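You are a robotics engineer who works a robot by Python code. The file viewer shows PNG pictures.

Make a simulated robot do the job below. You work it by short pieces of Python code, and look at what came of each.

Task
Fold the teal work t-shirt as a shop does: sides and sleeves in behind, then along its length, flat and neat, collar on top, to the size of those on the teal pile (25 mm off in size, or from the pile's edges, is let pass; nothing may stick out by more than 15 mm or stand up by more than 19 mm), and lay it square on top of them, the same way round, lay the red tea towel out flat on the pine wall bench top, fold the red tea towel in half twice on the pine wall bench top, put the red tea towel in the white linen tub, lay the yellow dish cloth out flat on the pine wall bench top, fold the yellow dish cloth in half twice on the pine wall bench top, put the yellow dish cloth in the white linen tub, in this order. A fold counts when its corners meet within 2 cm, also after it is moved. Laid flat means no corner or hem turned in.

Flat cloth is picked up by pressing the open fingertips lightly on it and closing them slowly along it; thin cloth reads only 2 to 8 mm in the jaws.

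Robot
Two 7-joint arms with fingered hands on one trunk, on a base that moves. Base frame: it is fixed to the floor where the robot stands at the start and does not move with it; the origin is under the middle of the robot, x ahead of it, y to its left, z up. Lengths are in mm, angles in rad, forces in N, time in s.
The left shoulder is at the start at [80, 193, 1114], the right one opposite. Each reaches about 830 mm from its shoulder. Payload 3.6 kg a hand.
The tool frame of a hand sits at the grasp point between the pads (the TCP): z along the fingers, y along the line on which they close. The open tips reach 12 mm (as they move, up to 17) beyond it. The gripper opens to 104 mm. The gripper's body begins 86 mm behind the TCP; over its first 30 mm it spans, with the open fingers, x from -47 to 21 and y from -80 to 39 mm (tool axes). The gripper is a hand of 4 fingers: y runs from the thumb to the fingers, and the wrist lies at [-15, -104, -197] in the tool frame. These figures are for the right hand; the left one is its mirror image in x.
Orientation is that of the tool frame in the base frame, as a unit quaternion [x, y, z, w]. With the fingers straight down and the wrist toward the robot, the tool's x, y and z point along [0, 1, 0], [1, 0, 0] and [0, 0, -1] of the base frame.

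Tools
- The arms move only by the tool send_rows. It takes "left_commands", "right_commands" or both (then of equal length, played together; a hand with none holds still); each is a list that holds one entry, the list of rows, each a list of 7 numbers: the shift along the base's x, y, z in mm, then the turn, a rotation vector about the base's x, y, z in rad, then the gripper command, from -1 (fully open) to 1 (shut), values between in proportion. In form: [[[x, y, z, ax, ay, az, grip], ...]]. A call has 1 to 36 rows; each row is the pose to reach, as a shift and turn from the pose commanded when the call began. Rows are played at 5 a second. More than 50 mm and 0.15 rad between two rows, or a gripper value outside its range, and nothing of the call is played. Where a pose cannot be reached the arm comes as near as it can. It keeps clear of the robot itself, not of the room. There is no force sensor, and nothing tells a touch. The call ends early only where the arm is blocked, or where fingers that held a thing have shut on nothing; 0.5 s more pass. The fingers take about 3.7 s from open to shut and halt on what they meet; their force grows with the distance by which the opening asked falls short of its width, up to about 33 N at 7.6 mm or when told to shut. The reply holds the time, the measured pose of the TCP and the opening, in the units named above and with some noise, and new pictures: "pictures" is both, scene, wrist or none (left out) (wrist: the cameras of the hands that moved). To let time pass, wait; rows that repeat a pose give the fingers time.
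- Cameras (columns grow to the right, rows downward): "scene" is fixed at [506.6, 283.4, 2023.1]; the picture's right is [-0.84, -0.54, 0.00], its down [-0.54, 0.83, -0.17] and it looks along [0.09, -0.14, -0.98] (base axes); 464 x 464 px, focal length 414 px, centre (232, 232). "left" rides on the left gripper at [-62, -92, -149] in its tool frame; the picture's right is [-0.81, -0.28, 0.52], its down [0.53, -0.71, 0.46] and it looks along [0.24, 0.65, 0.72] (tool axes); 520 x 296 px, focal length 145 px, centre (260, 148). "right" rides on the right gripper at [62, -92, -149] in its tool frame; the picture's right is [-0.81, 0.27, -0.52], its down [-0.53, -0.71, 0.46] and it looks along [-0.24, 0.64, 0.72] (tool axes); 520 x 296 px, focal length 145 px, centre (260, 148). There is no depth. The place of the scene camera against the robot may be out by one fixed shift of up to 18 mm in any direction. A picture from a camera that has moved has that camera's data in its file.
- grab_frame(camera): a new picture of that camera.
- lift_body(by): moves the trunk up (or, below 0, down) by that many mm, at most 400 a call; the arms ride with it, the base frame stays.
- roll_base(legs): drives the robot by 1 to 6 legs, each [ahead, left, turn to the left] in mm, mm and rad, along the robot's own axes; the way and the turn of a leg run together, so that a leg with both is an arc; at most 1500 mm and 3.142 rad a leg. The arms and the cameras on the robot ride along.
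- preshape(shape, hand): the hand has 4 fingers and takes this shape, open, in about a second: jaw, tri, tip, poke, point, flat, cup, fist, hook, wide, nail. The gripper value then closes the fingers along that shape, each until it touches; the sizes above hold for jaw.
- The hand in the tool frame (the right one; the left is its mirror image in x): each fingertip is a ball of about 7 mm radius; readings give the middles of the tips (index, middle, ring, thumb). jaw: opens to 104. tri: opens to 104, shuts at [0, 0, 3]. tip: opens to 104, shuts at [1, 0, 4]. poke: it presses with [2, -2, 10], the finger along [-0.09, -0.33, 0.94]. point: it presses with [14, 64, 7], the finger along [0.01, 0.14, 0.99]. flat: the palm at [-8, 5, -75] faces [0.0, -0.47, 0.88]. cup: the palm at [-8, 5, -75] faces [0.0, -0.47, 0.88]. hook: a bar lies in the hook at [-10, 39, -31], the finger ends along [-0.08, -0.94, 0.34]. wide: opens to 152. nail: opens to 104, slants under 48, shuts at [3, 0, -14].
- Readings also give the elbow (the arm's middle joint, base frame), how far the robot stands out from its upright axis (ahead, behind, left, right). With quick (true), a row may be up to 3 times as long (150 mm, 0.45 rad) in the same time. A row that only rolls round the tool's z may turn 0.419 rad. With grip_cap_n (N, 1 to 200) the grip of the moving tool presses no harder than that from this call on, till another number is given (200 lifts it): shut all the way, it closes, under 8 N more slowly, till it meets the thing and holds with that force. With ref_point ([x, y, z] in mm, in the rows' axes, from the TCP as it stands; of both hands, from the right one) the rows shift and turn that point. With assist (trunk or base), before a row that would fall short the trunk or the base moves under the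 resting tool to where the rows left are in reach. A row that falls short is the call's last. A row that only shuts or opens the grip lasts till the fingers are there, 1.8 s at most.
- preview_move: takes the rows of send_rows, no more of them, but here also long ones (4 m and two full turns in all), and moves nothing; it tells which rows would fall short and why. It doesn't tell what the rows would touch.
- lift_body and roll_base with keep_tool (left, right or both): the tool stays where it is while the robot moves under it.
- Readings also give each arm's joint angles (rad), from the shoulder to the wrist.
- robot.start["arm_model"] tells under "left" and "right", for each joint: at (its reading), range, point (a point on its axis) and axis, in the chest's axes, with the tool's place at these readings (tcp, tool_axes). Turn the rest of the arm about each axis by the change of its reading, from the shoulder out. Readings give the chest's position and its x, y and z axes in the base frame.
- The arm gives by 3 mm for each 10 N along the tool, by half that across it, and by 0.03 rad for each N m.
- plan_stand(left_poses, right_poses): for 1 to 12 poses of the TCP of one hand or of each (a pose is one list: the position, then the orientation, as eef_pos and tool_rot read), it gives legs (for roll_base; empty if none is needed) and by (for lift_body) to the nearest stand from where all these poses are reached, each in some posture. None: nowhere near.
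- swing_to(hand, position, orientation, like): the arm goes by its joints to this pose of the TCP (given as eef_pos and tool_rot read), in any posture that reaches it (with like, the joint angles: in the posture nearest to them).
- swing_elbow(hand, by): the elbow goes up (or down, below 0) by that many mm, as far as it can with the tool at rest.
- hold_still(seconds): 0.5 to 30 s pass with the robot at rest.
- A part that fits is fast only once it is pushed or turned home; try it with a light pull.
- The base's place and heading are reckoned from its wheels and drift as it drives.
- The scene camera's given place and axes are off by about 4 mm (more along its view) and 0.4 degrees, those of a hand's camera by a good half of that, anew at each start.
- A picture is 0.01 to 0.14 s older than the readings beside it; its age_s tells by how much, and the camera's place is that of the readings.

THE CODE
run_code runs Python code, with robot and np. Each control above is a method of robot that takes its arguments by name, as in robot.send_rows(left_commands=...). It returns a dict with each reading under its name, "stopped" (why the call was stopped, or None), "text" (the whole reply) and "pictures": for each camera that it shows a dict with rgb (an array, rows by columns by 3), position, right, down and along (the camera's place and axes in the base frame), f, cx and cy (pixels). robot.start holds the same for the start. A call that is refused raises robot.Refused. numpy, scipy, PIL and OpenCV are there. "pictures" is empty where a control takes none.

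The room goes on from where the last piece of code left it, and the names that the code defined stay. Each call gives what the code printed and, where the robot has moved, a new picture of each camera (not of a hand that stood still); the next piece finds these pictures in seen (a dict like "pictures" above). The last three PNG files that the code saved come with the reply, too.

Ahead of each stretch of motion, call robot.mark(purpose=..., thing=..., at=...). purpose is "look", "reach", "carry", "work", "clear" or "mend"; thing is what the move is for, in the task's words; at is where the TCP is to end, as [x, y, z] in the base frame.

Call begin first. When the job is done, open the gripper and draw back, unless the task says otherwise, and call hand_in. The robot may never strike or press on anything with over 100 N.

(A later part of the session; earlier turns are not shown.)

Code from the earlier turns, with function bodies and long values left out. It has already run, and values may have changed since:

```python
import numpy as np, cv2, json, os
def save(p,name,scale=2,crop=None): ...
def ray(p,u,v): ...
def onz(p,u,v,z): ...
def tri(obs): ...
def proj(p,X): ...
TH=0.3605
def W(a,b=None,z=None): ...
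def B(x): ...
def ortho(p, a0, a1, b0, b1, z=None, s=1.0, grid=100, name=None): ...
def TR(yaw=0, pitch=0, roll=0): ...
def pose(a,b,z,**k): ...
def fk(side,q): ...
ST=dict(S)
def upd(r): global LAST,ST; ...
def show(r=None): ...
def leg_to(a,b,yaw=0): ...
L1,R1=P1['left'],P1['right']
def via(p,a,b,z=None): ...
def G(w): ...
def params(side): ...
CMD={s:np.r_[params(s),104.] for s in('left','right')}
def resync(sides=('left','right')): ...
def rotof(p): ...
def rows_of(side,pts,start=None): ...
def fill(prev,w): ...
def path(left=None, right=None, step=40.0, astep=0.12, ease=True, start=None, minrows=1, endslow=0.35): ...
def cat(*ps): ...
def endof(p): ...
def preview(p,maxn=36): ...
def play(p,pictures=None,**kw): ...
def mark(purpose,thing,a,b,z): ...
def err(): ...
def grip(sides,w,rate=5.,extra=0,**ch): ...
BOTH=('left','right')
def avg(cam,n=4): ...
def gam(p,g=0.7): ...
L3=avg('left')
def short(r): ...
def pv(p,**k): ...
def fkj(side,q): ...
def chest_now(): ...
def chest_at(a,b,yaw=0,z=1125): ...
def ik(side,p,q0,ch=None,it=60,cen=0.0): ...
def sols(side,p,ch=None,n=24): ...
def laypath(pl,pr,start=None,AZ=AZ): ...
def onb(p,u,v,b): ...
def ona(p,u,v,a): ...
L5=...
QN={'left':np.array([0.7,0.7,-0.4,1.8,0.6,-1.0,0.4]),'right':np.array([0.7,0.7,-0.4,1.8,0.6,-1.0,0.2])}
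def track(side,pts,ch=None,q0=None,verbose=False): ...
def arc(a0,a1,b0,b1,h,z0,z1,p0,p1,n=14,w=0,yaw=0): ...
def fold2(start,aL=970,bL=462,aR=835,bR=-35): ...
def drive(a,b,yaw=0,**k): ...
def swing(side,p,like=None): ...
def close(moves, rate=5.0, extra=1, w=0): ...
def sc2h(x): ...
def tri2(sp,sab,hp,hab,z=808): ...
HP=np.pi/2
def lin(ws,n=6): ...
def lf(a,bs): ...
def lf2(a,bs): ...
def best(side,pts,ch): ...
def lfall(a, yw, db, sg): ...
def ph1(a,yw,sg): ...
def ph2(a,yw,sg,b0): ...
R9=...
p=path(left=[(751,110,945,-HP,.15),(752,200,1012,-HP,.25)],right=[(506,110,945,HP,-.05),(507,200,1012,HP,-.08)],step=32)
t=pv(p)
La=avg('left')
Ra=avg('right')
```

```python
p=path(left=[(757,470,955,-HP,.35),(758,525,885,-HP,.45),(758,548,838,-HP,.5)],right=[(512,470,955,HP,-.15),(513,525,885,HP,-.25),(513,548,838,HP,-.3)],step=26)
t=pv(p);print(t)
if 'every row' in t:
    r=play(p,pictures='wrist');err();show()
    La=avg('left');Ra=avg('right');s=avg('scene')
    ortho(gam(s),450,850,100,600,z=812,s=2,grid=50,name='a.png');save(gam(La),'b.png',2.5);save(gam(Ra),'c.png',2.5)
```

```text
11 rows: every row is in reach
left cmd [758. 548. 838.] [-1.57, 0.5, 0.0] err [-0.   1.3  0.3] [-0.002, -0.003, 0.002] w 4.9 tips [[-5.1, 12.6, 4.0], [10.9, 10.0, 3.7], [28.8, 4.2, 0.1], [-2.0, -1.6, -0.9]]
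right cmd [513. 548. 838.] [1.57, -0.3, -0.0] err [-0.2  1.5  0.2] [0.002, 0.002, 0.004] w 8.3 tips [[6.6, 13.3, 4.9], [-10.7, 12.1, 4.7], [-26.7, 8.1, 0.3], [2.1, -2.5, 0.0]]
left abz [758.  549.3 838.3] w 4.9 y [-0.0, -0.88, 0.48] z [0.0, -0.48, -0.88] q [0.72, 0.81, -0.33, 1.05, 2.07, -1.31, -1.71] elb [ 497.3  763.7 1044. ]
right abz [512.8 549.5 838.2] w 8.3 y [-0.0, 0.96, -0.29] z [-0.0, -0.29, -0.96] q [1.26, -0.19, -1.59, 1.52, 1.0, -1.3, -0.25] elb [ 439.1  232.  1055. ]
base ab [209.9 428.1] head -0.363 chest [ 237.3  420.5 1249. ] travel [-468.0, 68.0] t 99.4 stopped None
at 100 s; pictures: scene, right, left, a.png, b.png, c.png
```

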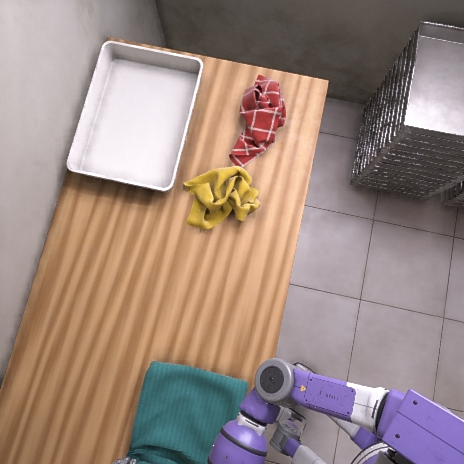

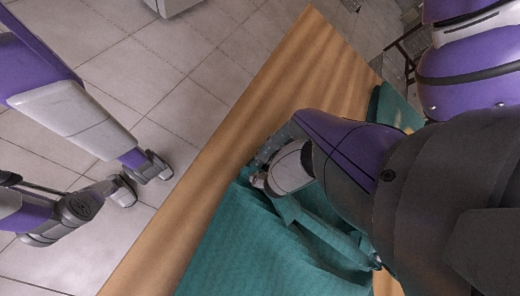

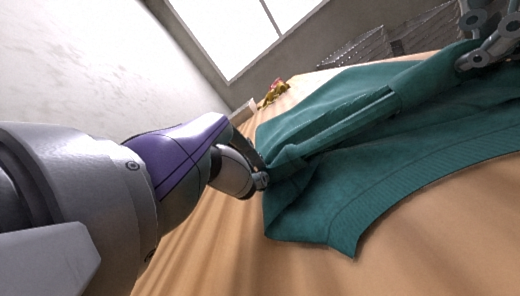

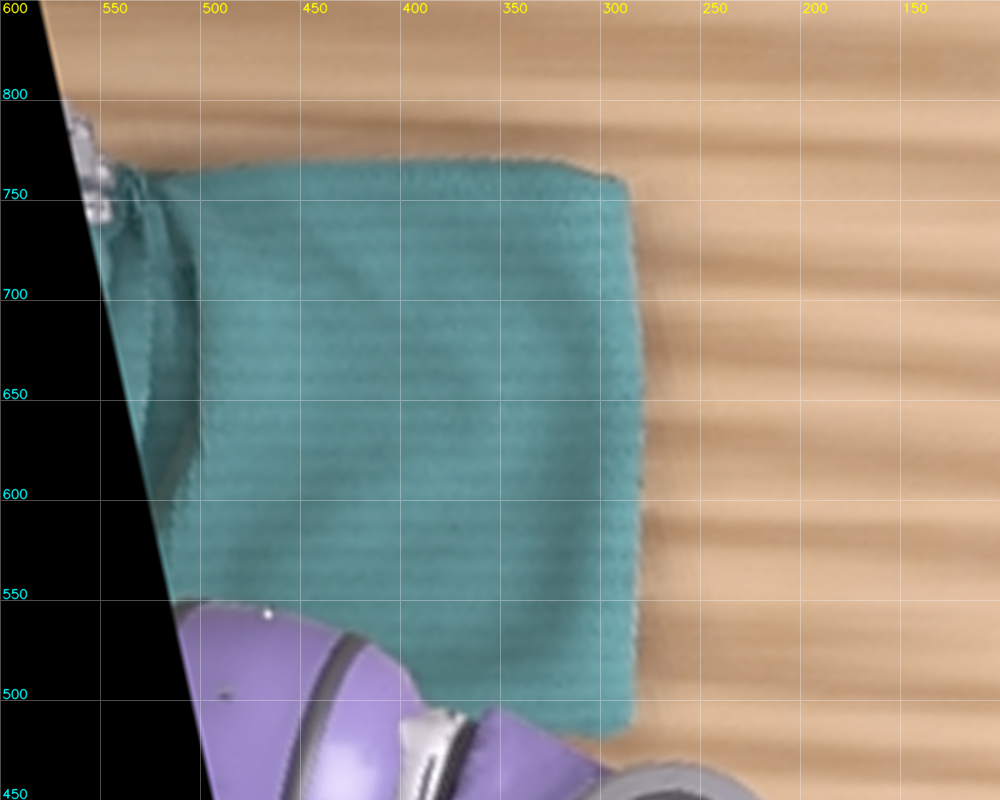

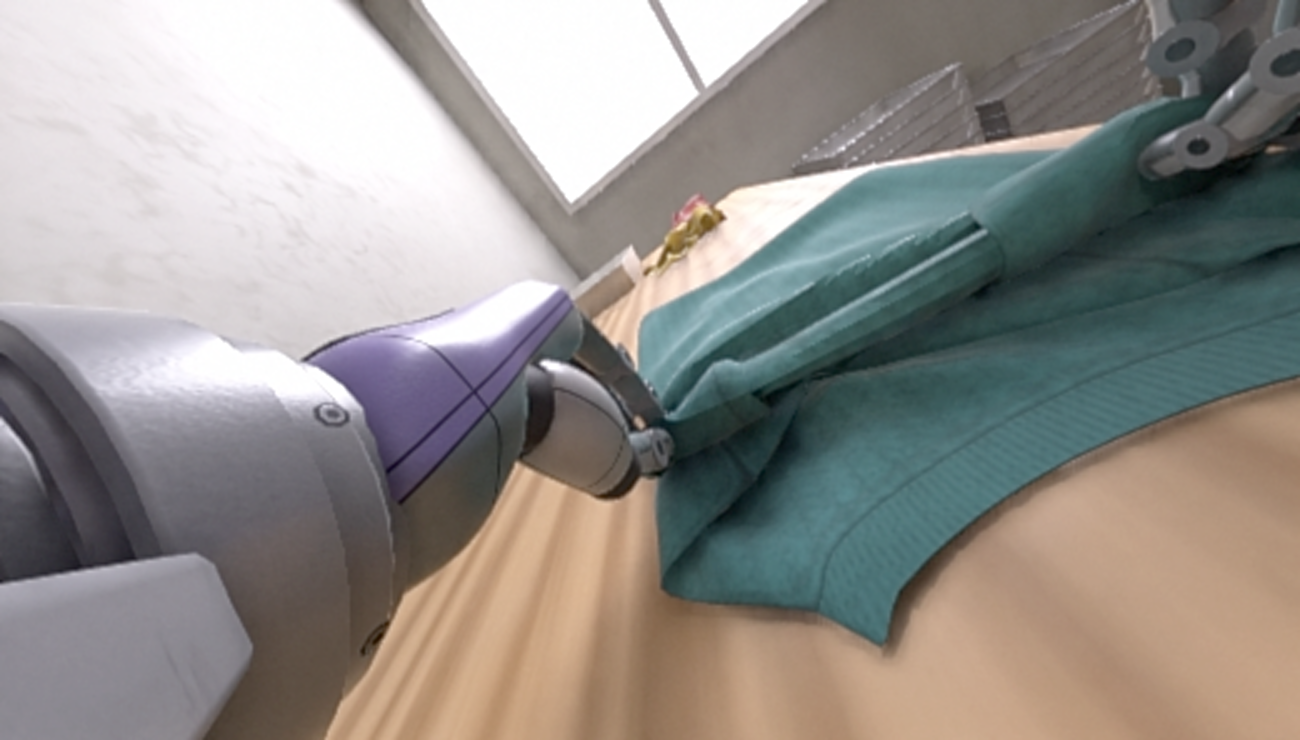

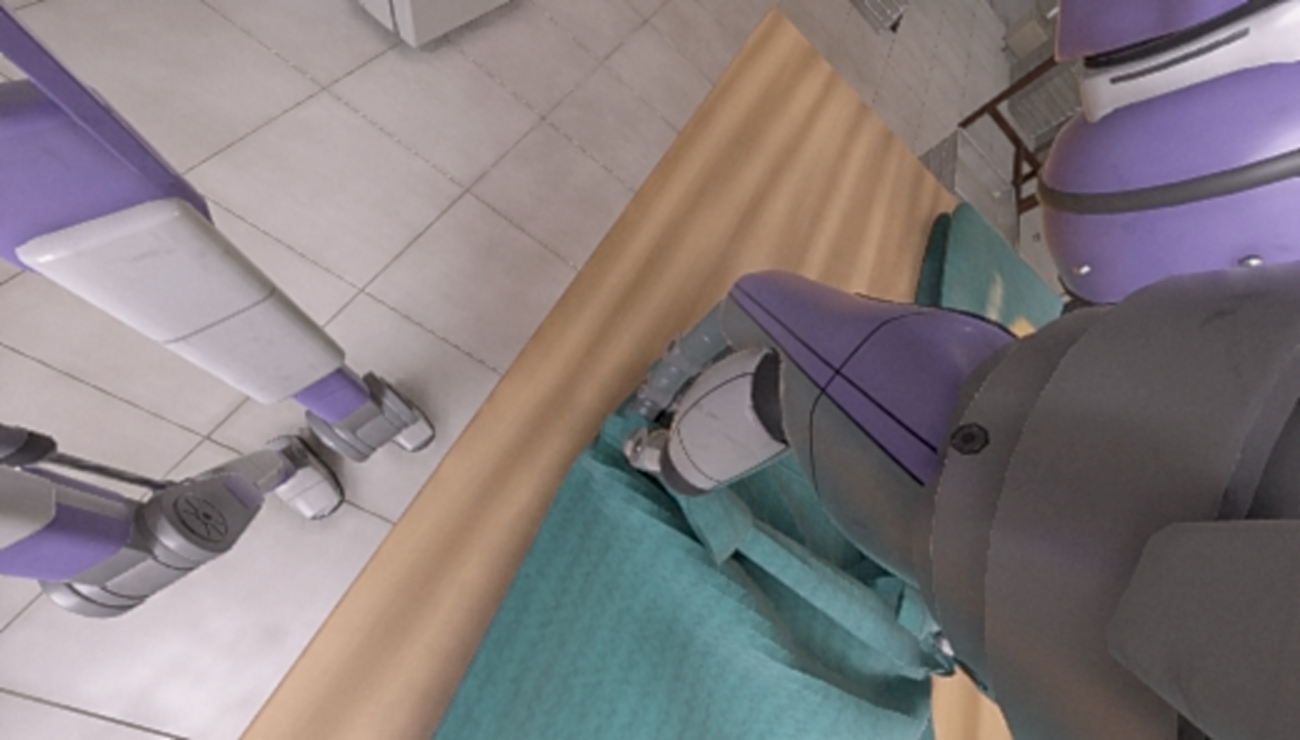

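```python
p0=path(left=[(758,580,834,-HP,.45)],right=[(513,580,834,HP,-.25)],step=10)
p1=close({'left':dict(b=584,z=838),'right':dict(b=584,z=838)},w=34,rate=7)
p1={s:v+np.r_[endof(p0)[s]-CMD[s]]*0 for s,v in p1.items()}
print(pv(p0))
r=play(p0)
r=play(close({'left':dict(b=582,z=840),'right':dict(b=582,z=838)},w=34,rate=7),pictures='wrist');err()
La=avg('left');Ra=avg('right');s=avg('scene')
ortho(gam(s),450,850,100,600,z=812,s=2,grid=50,name='a.png');save(gam(La),'b.png',2.5);save(gam(Ra),'c.png',2.5)
```

```text
5 rows: every row is in reach
left cmd [758. 582. 840.] [-1.57, 0.45, 0.0] err [-0.1  1.3  0.4] [-0.001, 0.003, -0.003] w 30.7 tips [[-5.3, 24.3, 3.9], [11.2, 23.7, 4.2], [28.3, 25.0, 0.2], [0.6, -23.8, 2.4]]
right cmd [513. 582. 838.] [1.57, -0.25, -0.0] err [-0.2  1.3  0.1] [0.002, -0.002, -0.003] w 33.8 tips [[6.2, 23.0, 4.1], [-11.6, 23.3, 3.7], [-28.0, 24.8, 1.4], [-0.1, -24.6, 3.2]]
at 107 s; pictures: scene, right, left, a.png, b.png, c.png
```

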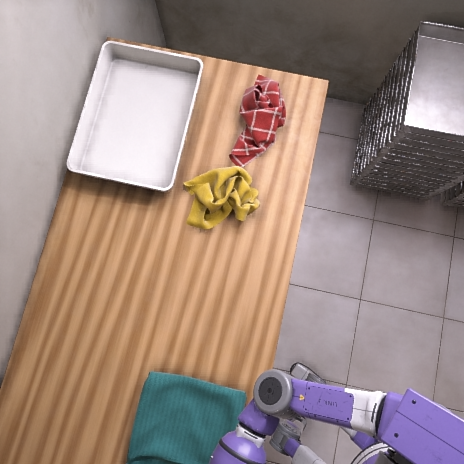

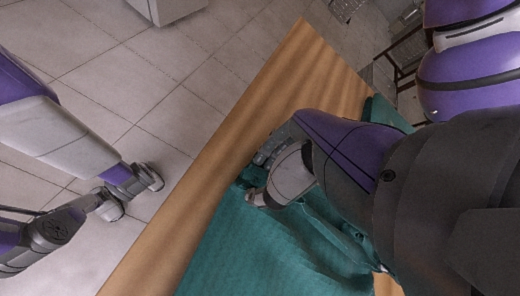

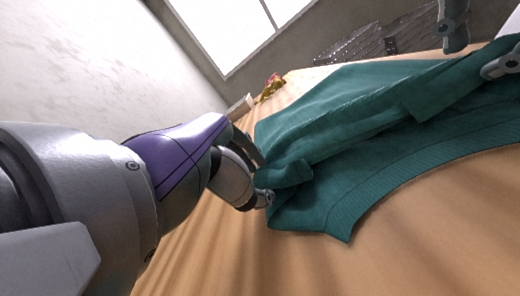

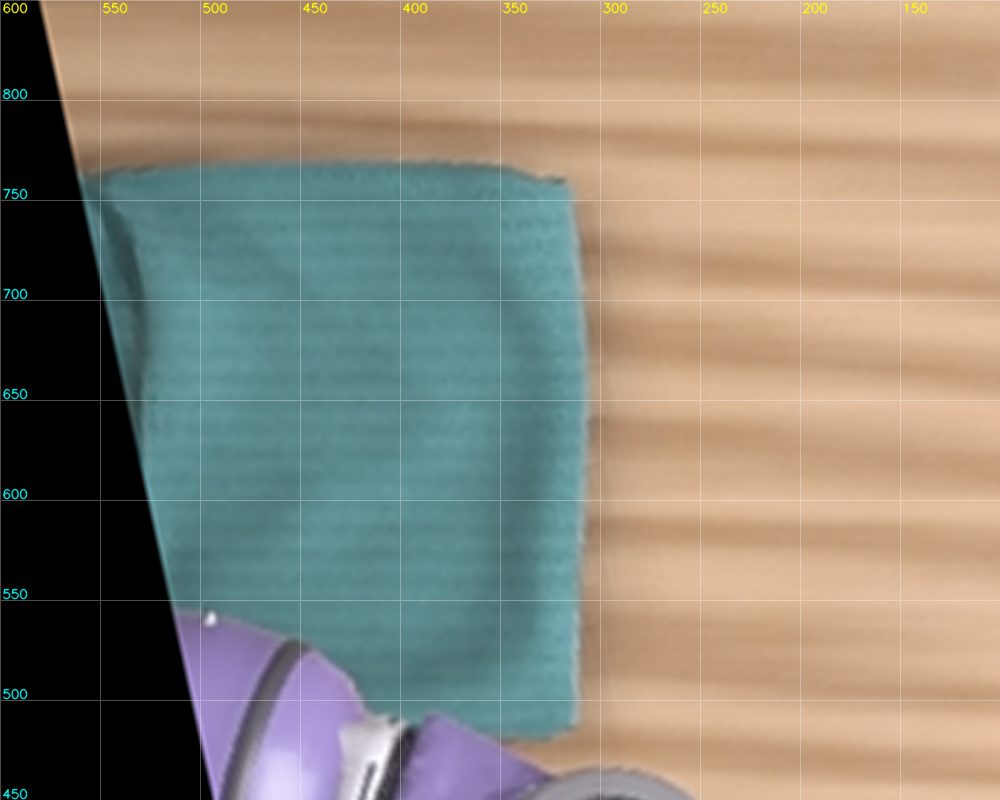

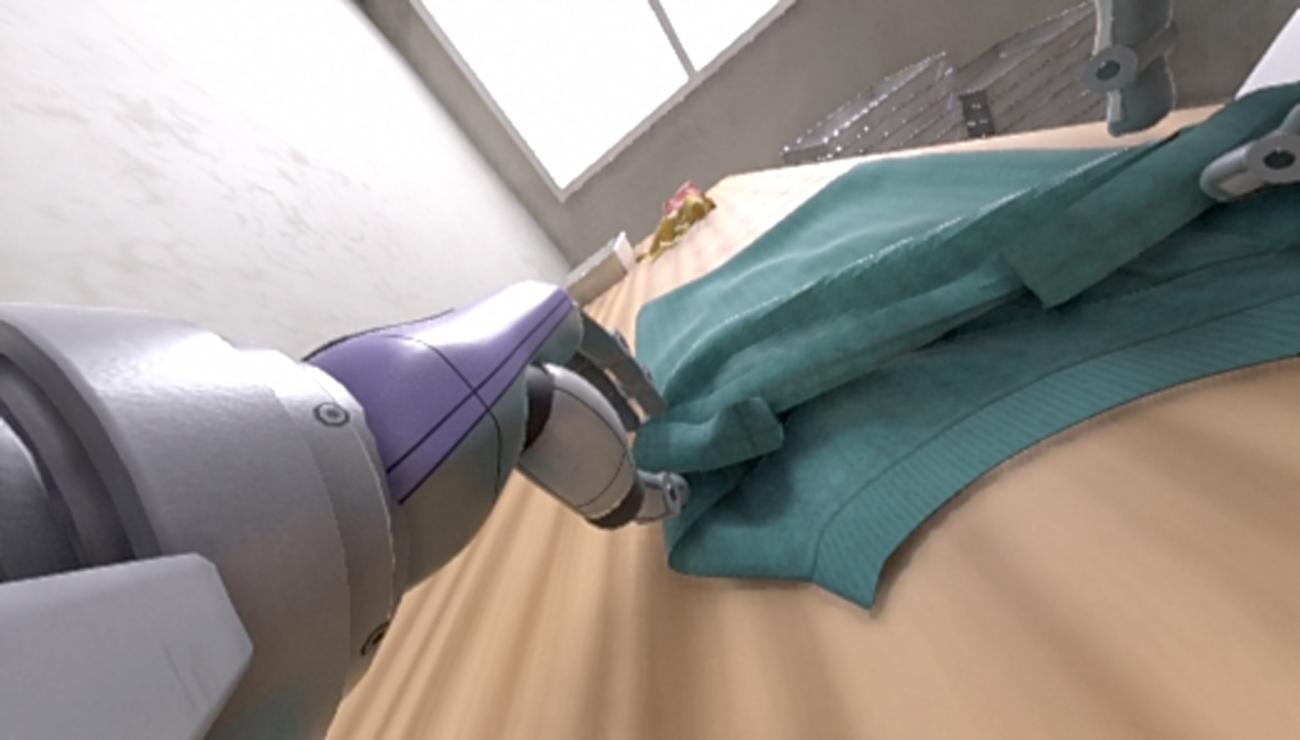

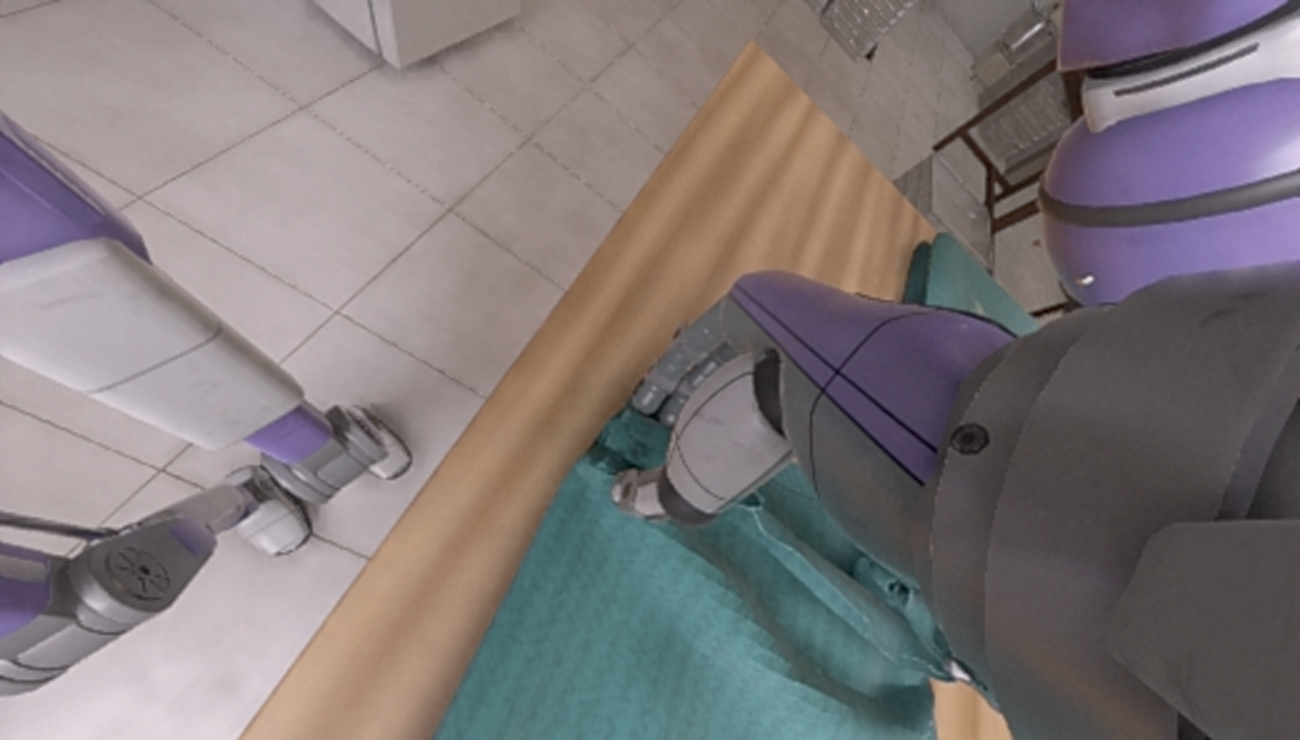

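```python
mark('clear','teal work t-shirt',740,680,960)
p=path(left=[(758,592,838,-HP,.25),(758,645,834,-HP,.1),(756,662,850,-HP,.1),(745,650,960,-1.3,.1)],right=[(513,592,836,HP,-.2),(513,645,832,HP,-.1),(513,655,850,HP,-.1),(520,560,950,1.3,0)],step=22)
t=pv(p);print(t)
if 'every row' in t:
    r=play(p,pictures='wrist');err();show()
    La=avg('left');Ra=avg('right');s=avg('scene')
    ortho(gam(La),420,850,250,750,z=812,s=2,grid=50,name='a.png');save(gam(La),'b.png',2.5);save(gam(Ra),'c.png',2.5)
```

```text
14 rows: every row is in reach
left cmd [745. 650. 960.] [-1.3, 0.1, 0.0] err [ 0.5  1.2 -0.5] [0.002, 0.002, 0.002] w 30.9 tips [[-5.3, 24.3, 3.9], [11.2, 23.7, 4.2], [28.3, 25.0, 0.2], [0.6, -23.8, 2.4]]
right cmd [520. 560. 950.] [1.3, 0.0, -0.0] err [0.3 1.7 0.2] [0.0, 0.004, 0.002] w 34.1 tips [[6.2, 23.0, 4.1], [-11.6, 23.3, 3.7], [-28.0, 24.8, 1.4], [-0.1, -24.6, 3.2]]
left abz [745.5 651.2 959.5] w 30.9 y [0.27, -0.96, 0.1] z [0.03, -0.1, -0.99] q [0.38, 1.45, -0.2, 1.64, 2.1, -0.96, -1.11] elb [ 459.5  873.  1199. ]
right abz [520.3 561.7 950.2] w 34.1 y [0.27, 0.96, 0.0] z [0.0, 0.0, -1.0] q [1.44, -0.04, -1.51, 1.88, 1.0, -1.15, 0.21] elb [ 459.3  175.2 1098. ]
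base ab [209.8 428.1] head -0.363 chest [ 237.5  420.3 1248.5] travel [-468.0, 68.0] t 109.8 stopped None
at 110 s; pictures: scene, right, left, a.png, b.png, c.png
```

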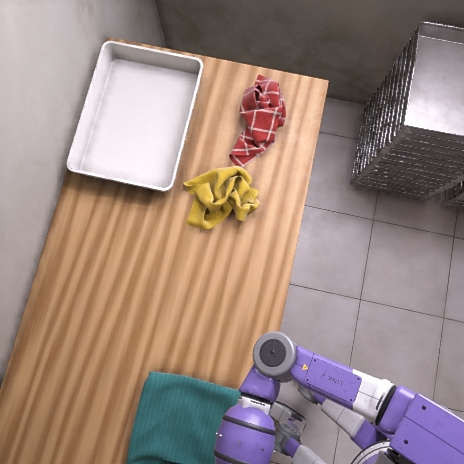

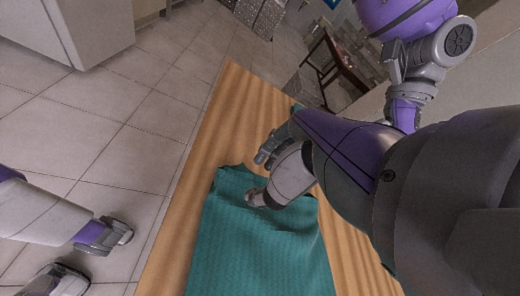

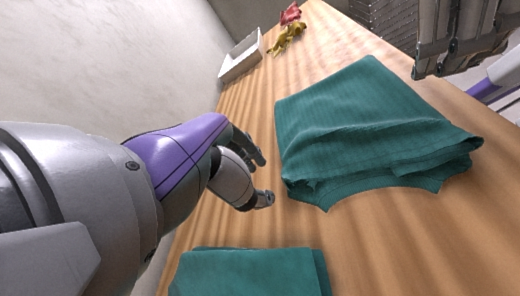

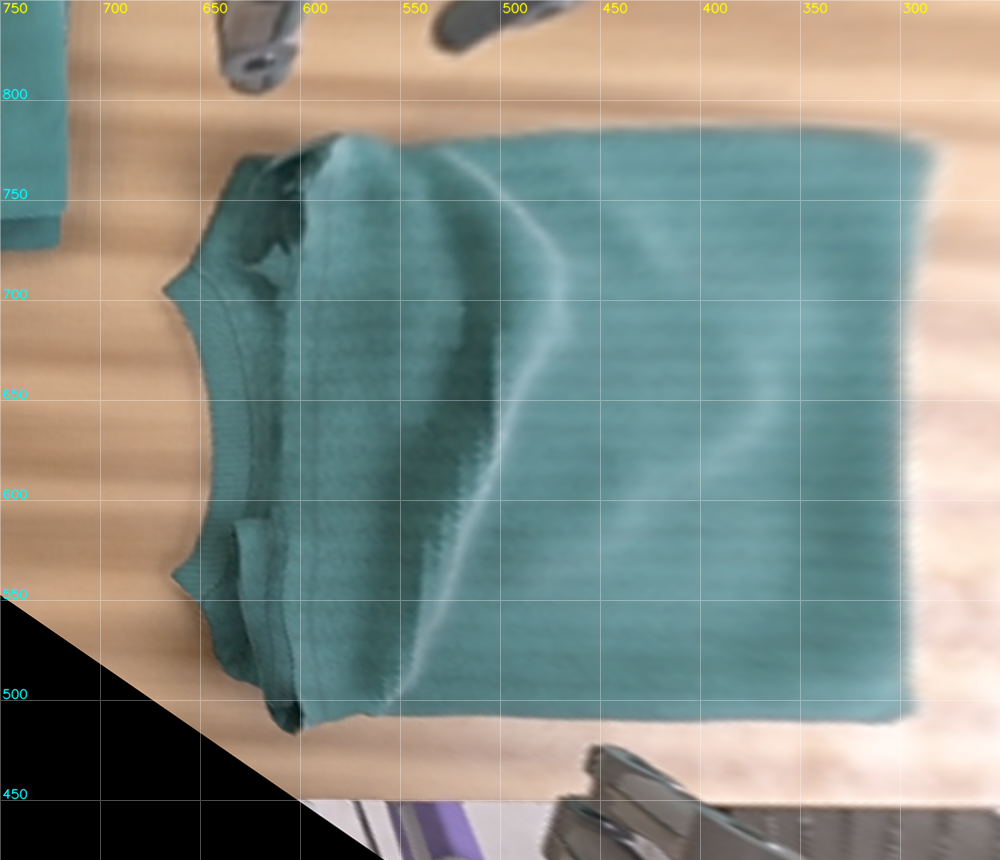

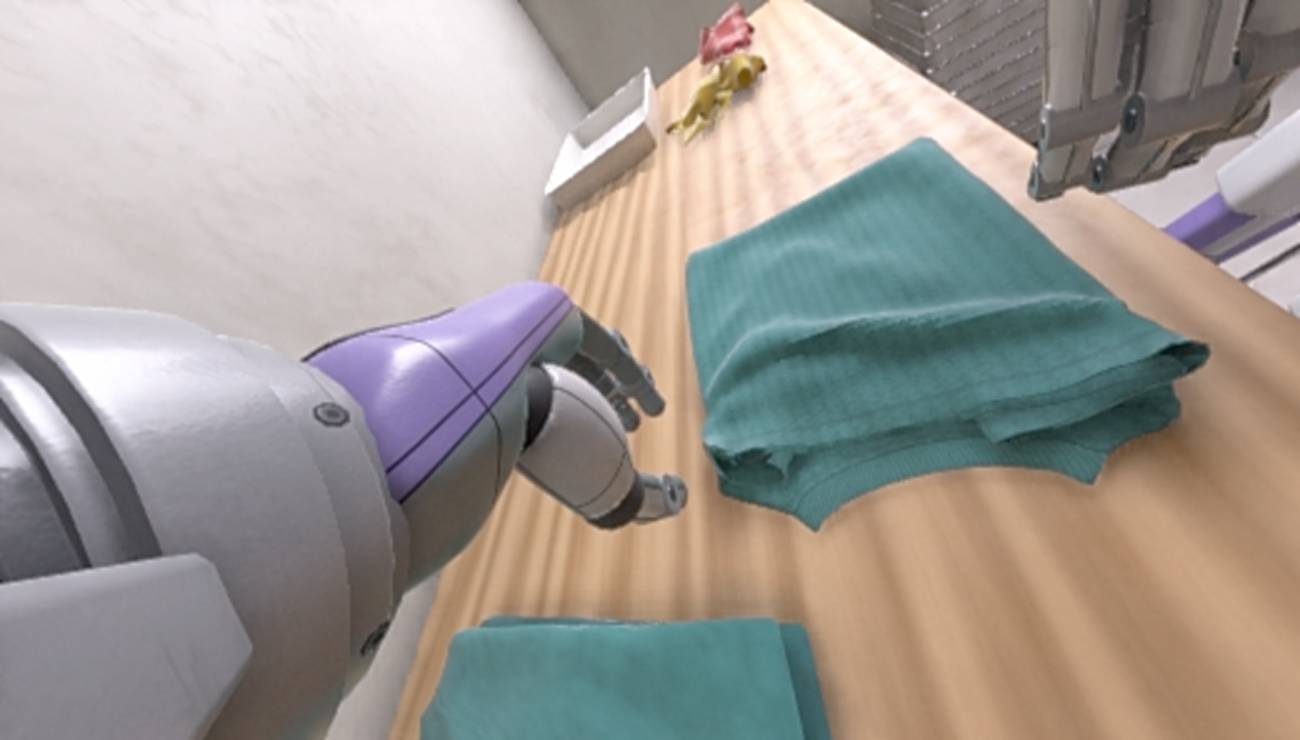

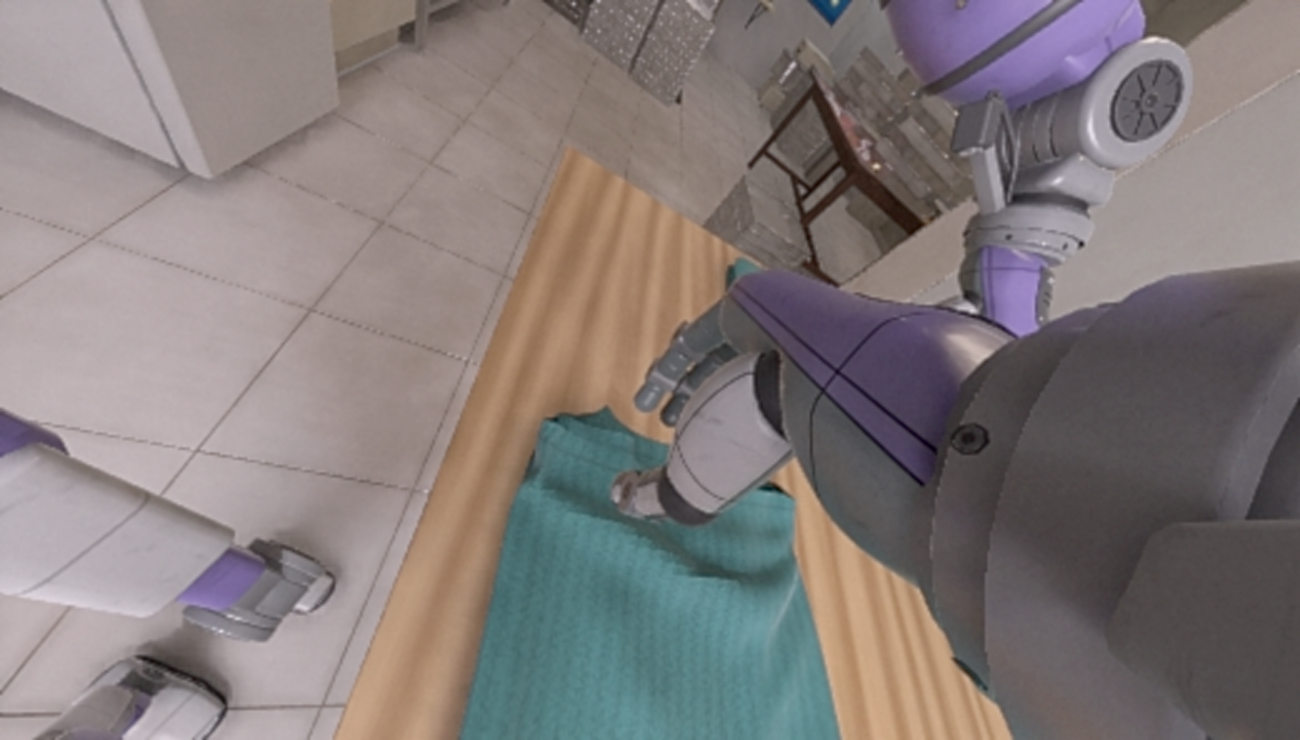

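```python
def tb(obs):
    x,e=tri(obs);return B(x),e
print('right tip',tb([via(R1,1083,774,826),via(L3,1082,775,828)]))
print('far right',tb([via(R1,1062,728,826),via(L3,1059,725,828)]))
print(B(R1['position']),B(L3['position']),B(L1['position']),B(L5['position']))
ortho(gam(L5),680,1130,680,1060,z=826,s=2.2,grid=50,name='a.png')
ortho(gam(La),680,1130,680,1060,z=826,s=2.2,grid=50,name='b.png')
ortho(gam(R9),680,1130,680,1060,z=826,s=2.2,grid=50,name='c.png')
```

```text
right tip (array([1102.6,  793.2,  809.5]), [0.8, 0.8])
far right (array([1054.4,  721.3,  832.6]), [0.0, 0.0])
[ 541.4  272.8 1271.7] [ 812.3  523.3 1075. ] [ 519.1  561.9 1204.6] [ 581.8  577.4 1138.7]
at 110 s; pictures: a.png, b.png, c.png
```

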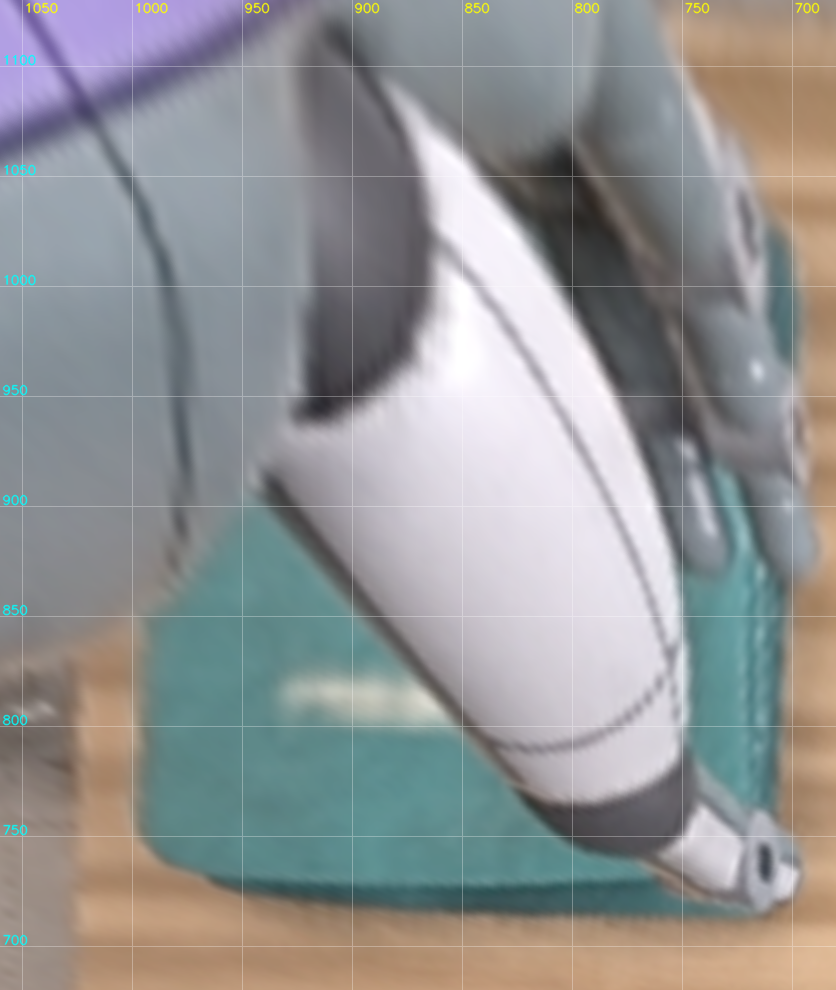

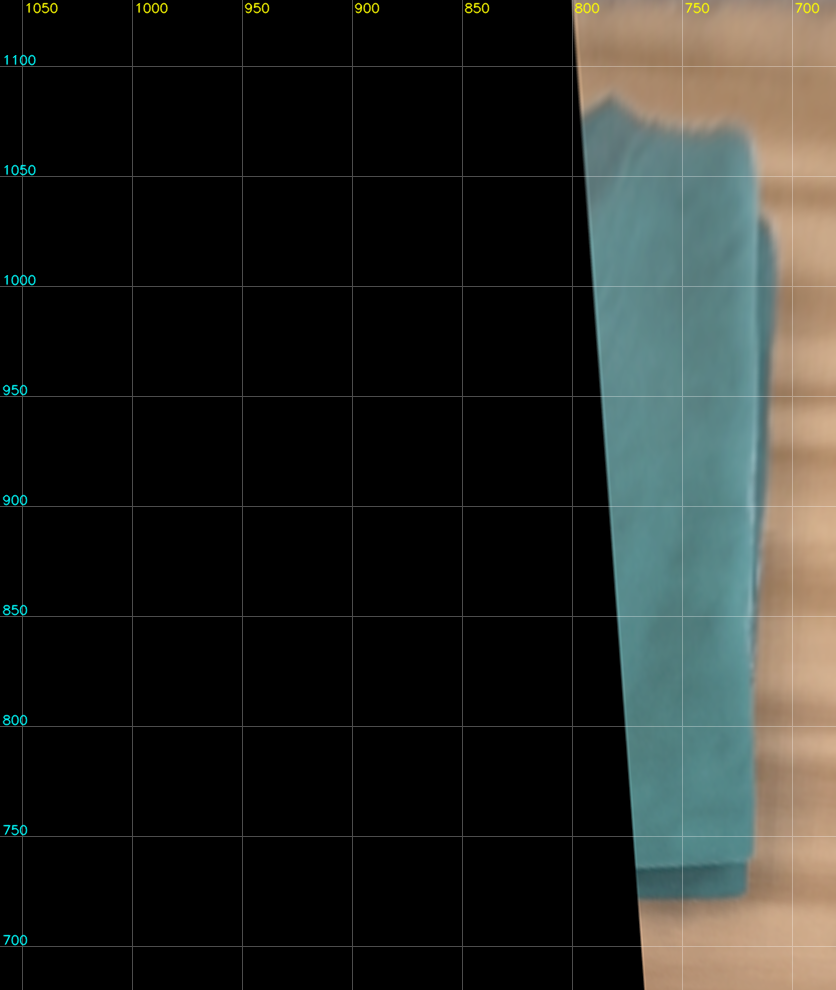

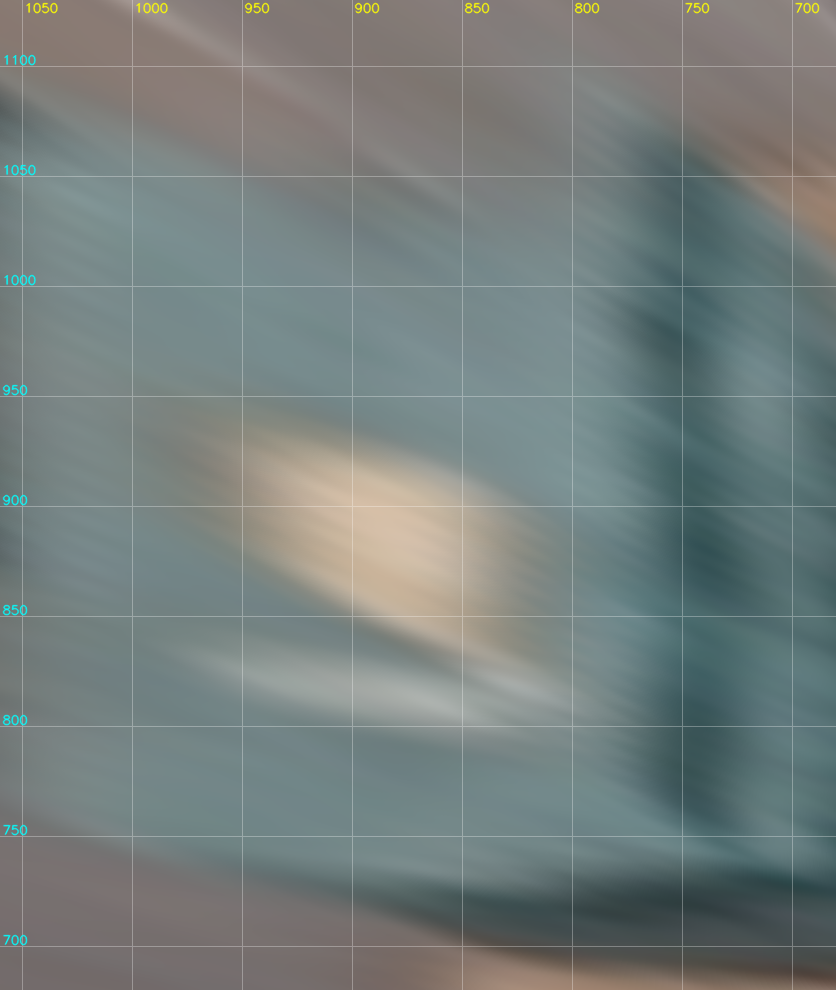

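```python
C0=np.array([637.,480]);C1=np.array([528.,470])
def turnpath(C0,C1,ang,z,n=14,spots={'left':(105,-50,-HP),'right':(-80,25,-.52)},w=104):
    out={}
    t=np.linspace(0,1,n+1);k=t*t*(3-2*t)*.6+.4*t
    for s,(v,u,yw) in spots.items():
        th=ang*k;c=C0+(C1-C0)*(k[:,None]**1.5)
        out[s]=np.stack([c[:,0]+v*np.cos(th)-u*np.sin(th),c[:,1]+v*np.sin(th)+u*np.cos(th),0*k+z[s],yw+th,0*k+.015,0*k,0*k+w],1)
    return out
tp=turnpath(C0,C1,HP,{'left':818,'right':818},n=7)
for a0,b0,yaw,zc in [(150,520,0,1170),(150,470,0,1170),(130,480,0,1170),(130,560,-.2,1170),(150,600,-.36,1170),(120,500,0,1125),(170,500,0,1247)]:
    c=chest_at(a0,b0,yaw,zc);print((a0,b0,yaw,zc))
    for s in BOTH: print('  ',s,track(s,tp[s],c,QN[s]))
```

```text
(150, 520, 0, 1170)
   left (0.0, (0.27, 7, 4), [1.59, -0.03, -0.97, 0.71, 1.39, -1.22, -1.08], [1.09, 0.57, -1.11, 2.24, 0.19, -1.7, 1.21])
   right (0.0, (0.05, 4, 4), [0.49, -0.23, -0.65, 2.09, -0.81, -1.81, 0.78], [0.71, 1.06, -0.65, 2.35, 1.01, -1.01, -0.09])
(150, 470, 0, 1170)
   left (0.0, (0.21, 7, 4), [1.55, 0.12, -0.97, 0.86, 1.43, -1.26, -1.08], [1.04, 0.73, -1.03, 2.3, 0.25, -1.6, 1.17])
   right (0.0, (0.09, 0, 2), [0.54, -0.31, -0.74, 1.95, -0.85, -1.83, 0.88], [0.83, 0.9, -0.79, 2.36, 0.86, -1.13, 0.05])
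(130, 480, 0, 1170)
   left (0.0, (0.29, 7, 4), [1.61, -0.01, -0.89, 0.6, 1.39, -1.27, -1.22], [1.09, 0.69, -1.04, 2.23, 0.27, -1.59, 1.16])
   right (0.0, (0.13, 0, 2), [0.61, -0.27, -0.71, 1.92, -0.78, -1.84, 0.89], [0.88, 0.92, -0.8, 2.3, 0.93, -1.09, -0.0])
(130, 560, -0.2, 1170)
   left (0.0, (0.25, 7, 6), [1.55, 0.15, -0.9, 0.81, 1.36, -1.2, -0.99], [1.04, 0.64, -1.03, 2.25, 0.18, -1.76, 1.3])
   right (0.0, (0.2, 0, 6), [0.64, -0.18, -0.74, 1.98, -0.61, -1.81, 0.8], [1.06, 0.91, -0.9, 2.13, 1.19, -1.05, -0.31])
(150, 600, -0.36, 1170)
   left (0.0, (0.12, 7, 6), [1.46, 0.36, -0.91, 1.11, 1.33, -1.15, -0.76], [0.94, 0.65, -0.97, 2.34, 0.09, -1.89, 1.39])
   right (0.0, (0.22, 0, 6), [0.65, -0.15, -0.81, 2.0, -0.53, -1.78, 0.75], [1.17, 0.84, -0.99, 2.05, 1.3, -1.08, -0.47])
(120, 500, 0, 1125)
   left (0.0, (0.24, 7, 4), [1.75, -0.01, -0.92, 0.67, 1.41, -1.3, -1.1], [1.41, 0.67, -1.18, 2.28, 0.42, -1.7, 1.3])
   right (0.0, (0.05, 4, 4), [0.7, -0.33, -0.65, 2.05, -0.84, -1.92, 0.72], [1.02, 1.01, -0.72, 2.37, 1.08, -1.14, 0.02])
(170, 500, 0, 1247)
   left (0.0, (0.27, 0, 2), [1.41, -0.13, -0.82, 0.38, 1.31, -1.14, -1.39], [0.6, 0.51, -0.87, 2.1, -0.03, -1.45, 0.98])
   right (0.0, (0.26, 4, 4), [0.35, -0.14, -0.72, 1.87, -0.73, -1.66, 1.05], [0.58, 0.96, -0.85, 2.18, 0.83, -0.86, -0.11])
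at 110 s; pictures: none, as the robot has not moved
```

```python
SP={'left':(106,-60,-HP),'right':(-75,25,-.15)}
tp=turnpath(C0,C1,HP,{'left':818,'right':818},n=22,spots=SP);tp['right'][:,6]=90
for s in BOTH: print(s,track(s,tp[s][::3],None,QN[s]),tp[s][0],tp[s][-1])
a0={s:tp[s][0].copy() for s in BOTH}
def above(p,dz): q=np.array(p,float);q[2]+=dz;return q
ap=path(left=[above(a0['left'],70),a0['left']],right=[above(a0['right'],70),a0['right']],step=35,astep=.14)
print(pv(ap));print(pv(cat(ap,{s:v[1:] for s,v in tp.items()})))
```

```text
left (0.0, (0.15, 7, 4), [0.97, 0.71, -0.77, 1.41, 1.42, -1.07, -0.94], [-0.08, 0.96, -0.33, 2.37, -0.03, -1.24, 1.26]) [743.  420.  818.   -1.6   0.    0.  104. ] [588. 576. 818.   0.   0.   0. 104.]
right (0.0, (0.18, 0, 2), [0.43, -0.22, -1.13, 1.68, -0.55, -1.48, 0.85], [0.99, 0.46, -1.29, 1.93, 1.03, -1.06, -0.51]) [562.  505.  818.   -0.1   0.    0.   90. ] [503.  395.  818.    1.4   0.    0.   90. ]
15 rows: every row is in reach
37 rows: every row is in reach
at 110 s; pictures: scene
```

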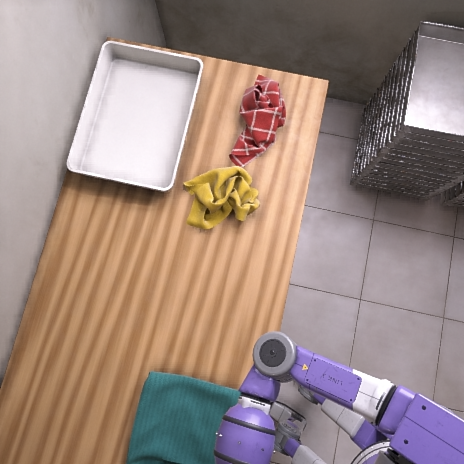

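```python
mark('reach','teal work t-shirt',743,420,818)
r=play(ap,pictures='wrist');err();show()
s=avg('scene');ortho(gam(s),330,850,150,600,z=812,s=2,grid=50,name='a.png')
```

```text
left cmd [743. 420. 818.] [-1.57, 0.02, 0.0] err [0.4 1.4 2.4] [-0.001, 0.003, -0.001] w 97.2 tips [[-6.1, 56.9, 3.6], [11.4, 59.2, 4.1], [26.3, 59.1, 0.8], [-0.1, -60.2, 1.4]]
right cmd [562. 505. 818.] [-0.15, 0.02, 0.0] err [-0.5  1.9  1. ] [0.0, 0.001, 0.003] w 89.7 tips [[5.5, 51.6, 5.0], [-10.5, 52.5, 4.6], [-28.4, 52.9, 0.7], [-1.1, -52.9, 3.2]]
left abz [743.4 421.4 820.4] w 97.2 y [-0.0, -1.0, 0.02] z [-0.0, -0.02, -1.0] q [0.95, 0.69, -0.71, 1.4, 1.4, -1.1, -0.95] elb [ 536.1  710.6 1044. ]
right abz [561.5 506.9 819. ] w 89.7 y [0.99, -0.15, 0.02] z [0.02, 0.0, -1.0] q [1.02, -0.11, -1.63, 1.68, 0.01, -1.66, 1.47] elb [384.8 226.9 998. ]
base ab [209.8 428.1] head -0.363 chest [ 236.6  420.5 1248.7] travel [-468.0, 68.0] t 113.3 stopped None
at 113 s; pictures: scene, right, left, a.png
```

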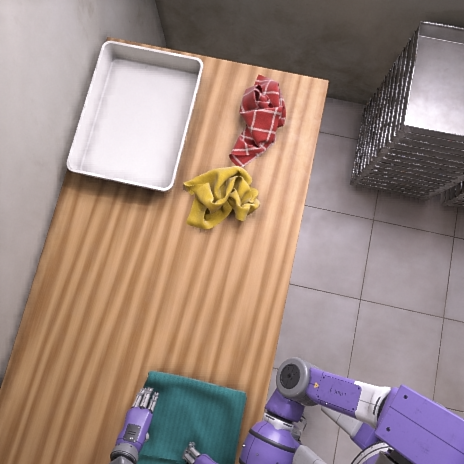

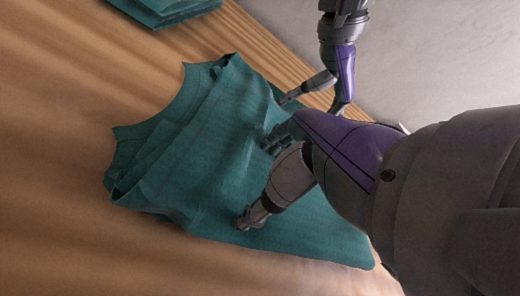

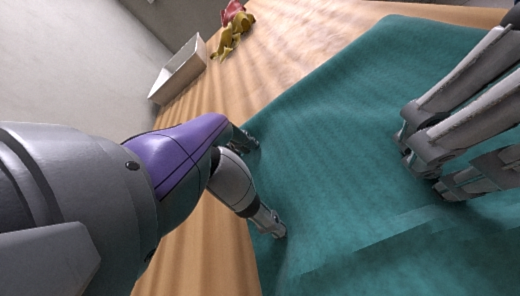

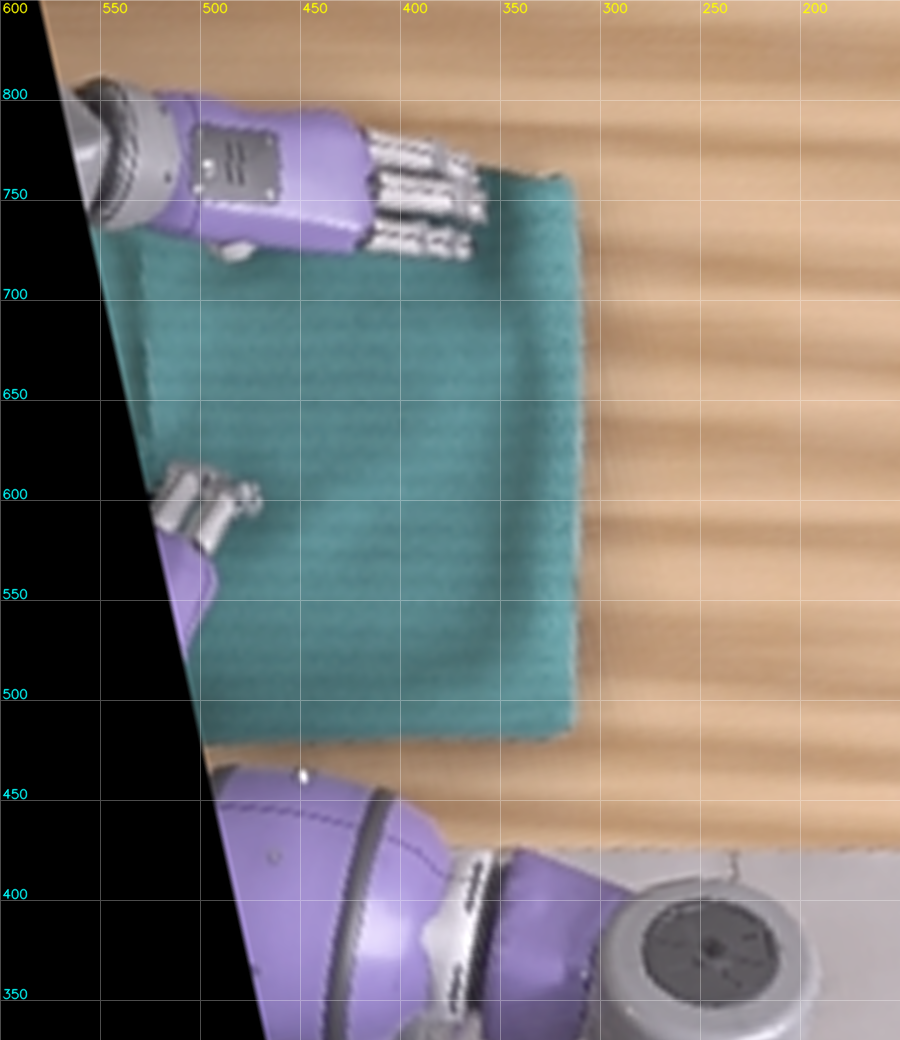

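```python
tp['right'][:,2]=817;tp['left'][:,2]=818.3
mark('carry','teal work t-shirt',588,576,818)
r=play({s:v[1:10] for s,v in tp.items()},pictures='wrist');err()
s=avg('scene');ortho(gam(s),330,900,150,600,z=812,s=2,grid=50,name='a.png');save(gam(avg('right')),'b.png',2.5)
```

```text
left cmd [732.5 488.1 818.3] [-0.97, 0.02, 0.0] err [1.5 0.3 2.2] [-0.003, 0.007, 0.004] w 89.2 tips [[-6.1, 56.9, 3.6], [11.4, 59.2, 4.1], [26.3, 59.1, 0.8], [-1.1, -54.6, 1.1]]
right cmd [535.2 455.8 817. ] [0.45, 0.02, 0.0] err [0.8 2.  1.3] [-0.002, 0.005, 0.004] w 88.7 tips [[6.7, 50.5, 3.2], [-11.5, 53.3, 4.1], [-28.4, 52.9, 0.7], [-0.7, -54.2, 3.3]]
at 116 s; pictures: scene, right, left, a.png, b.png
```

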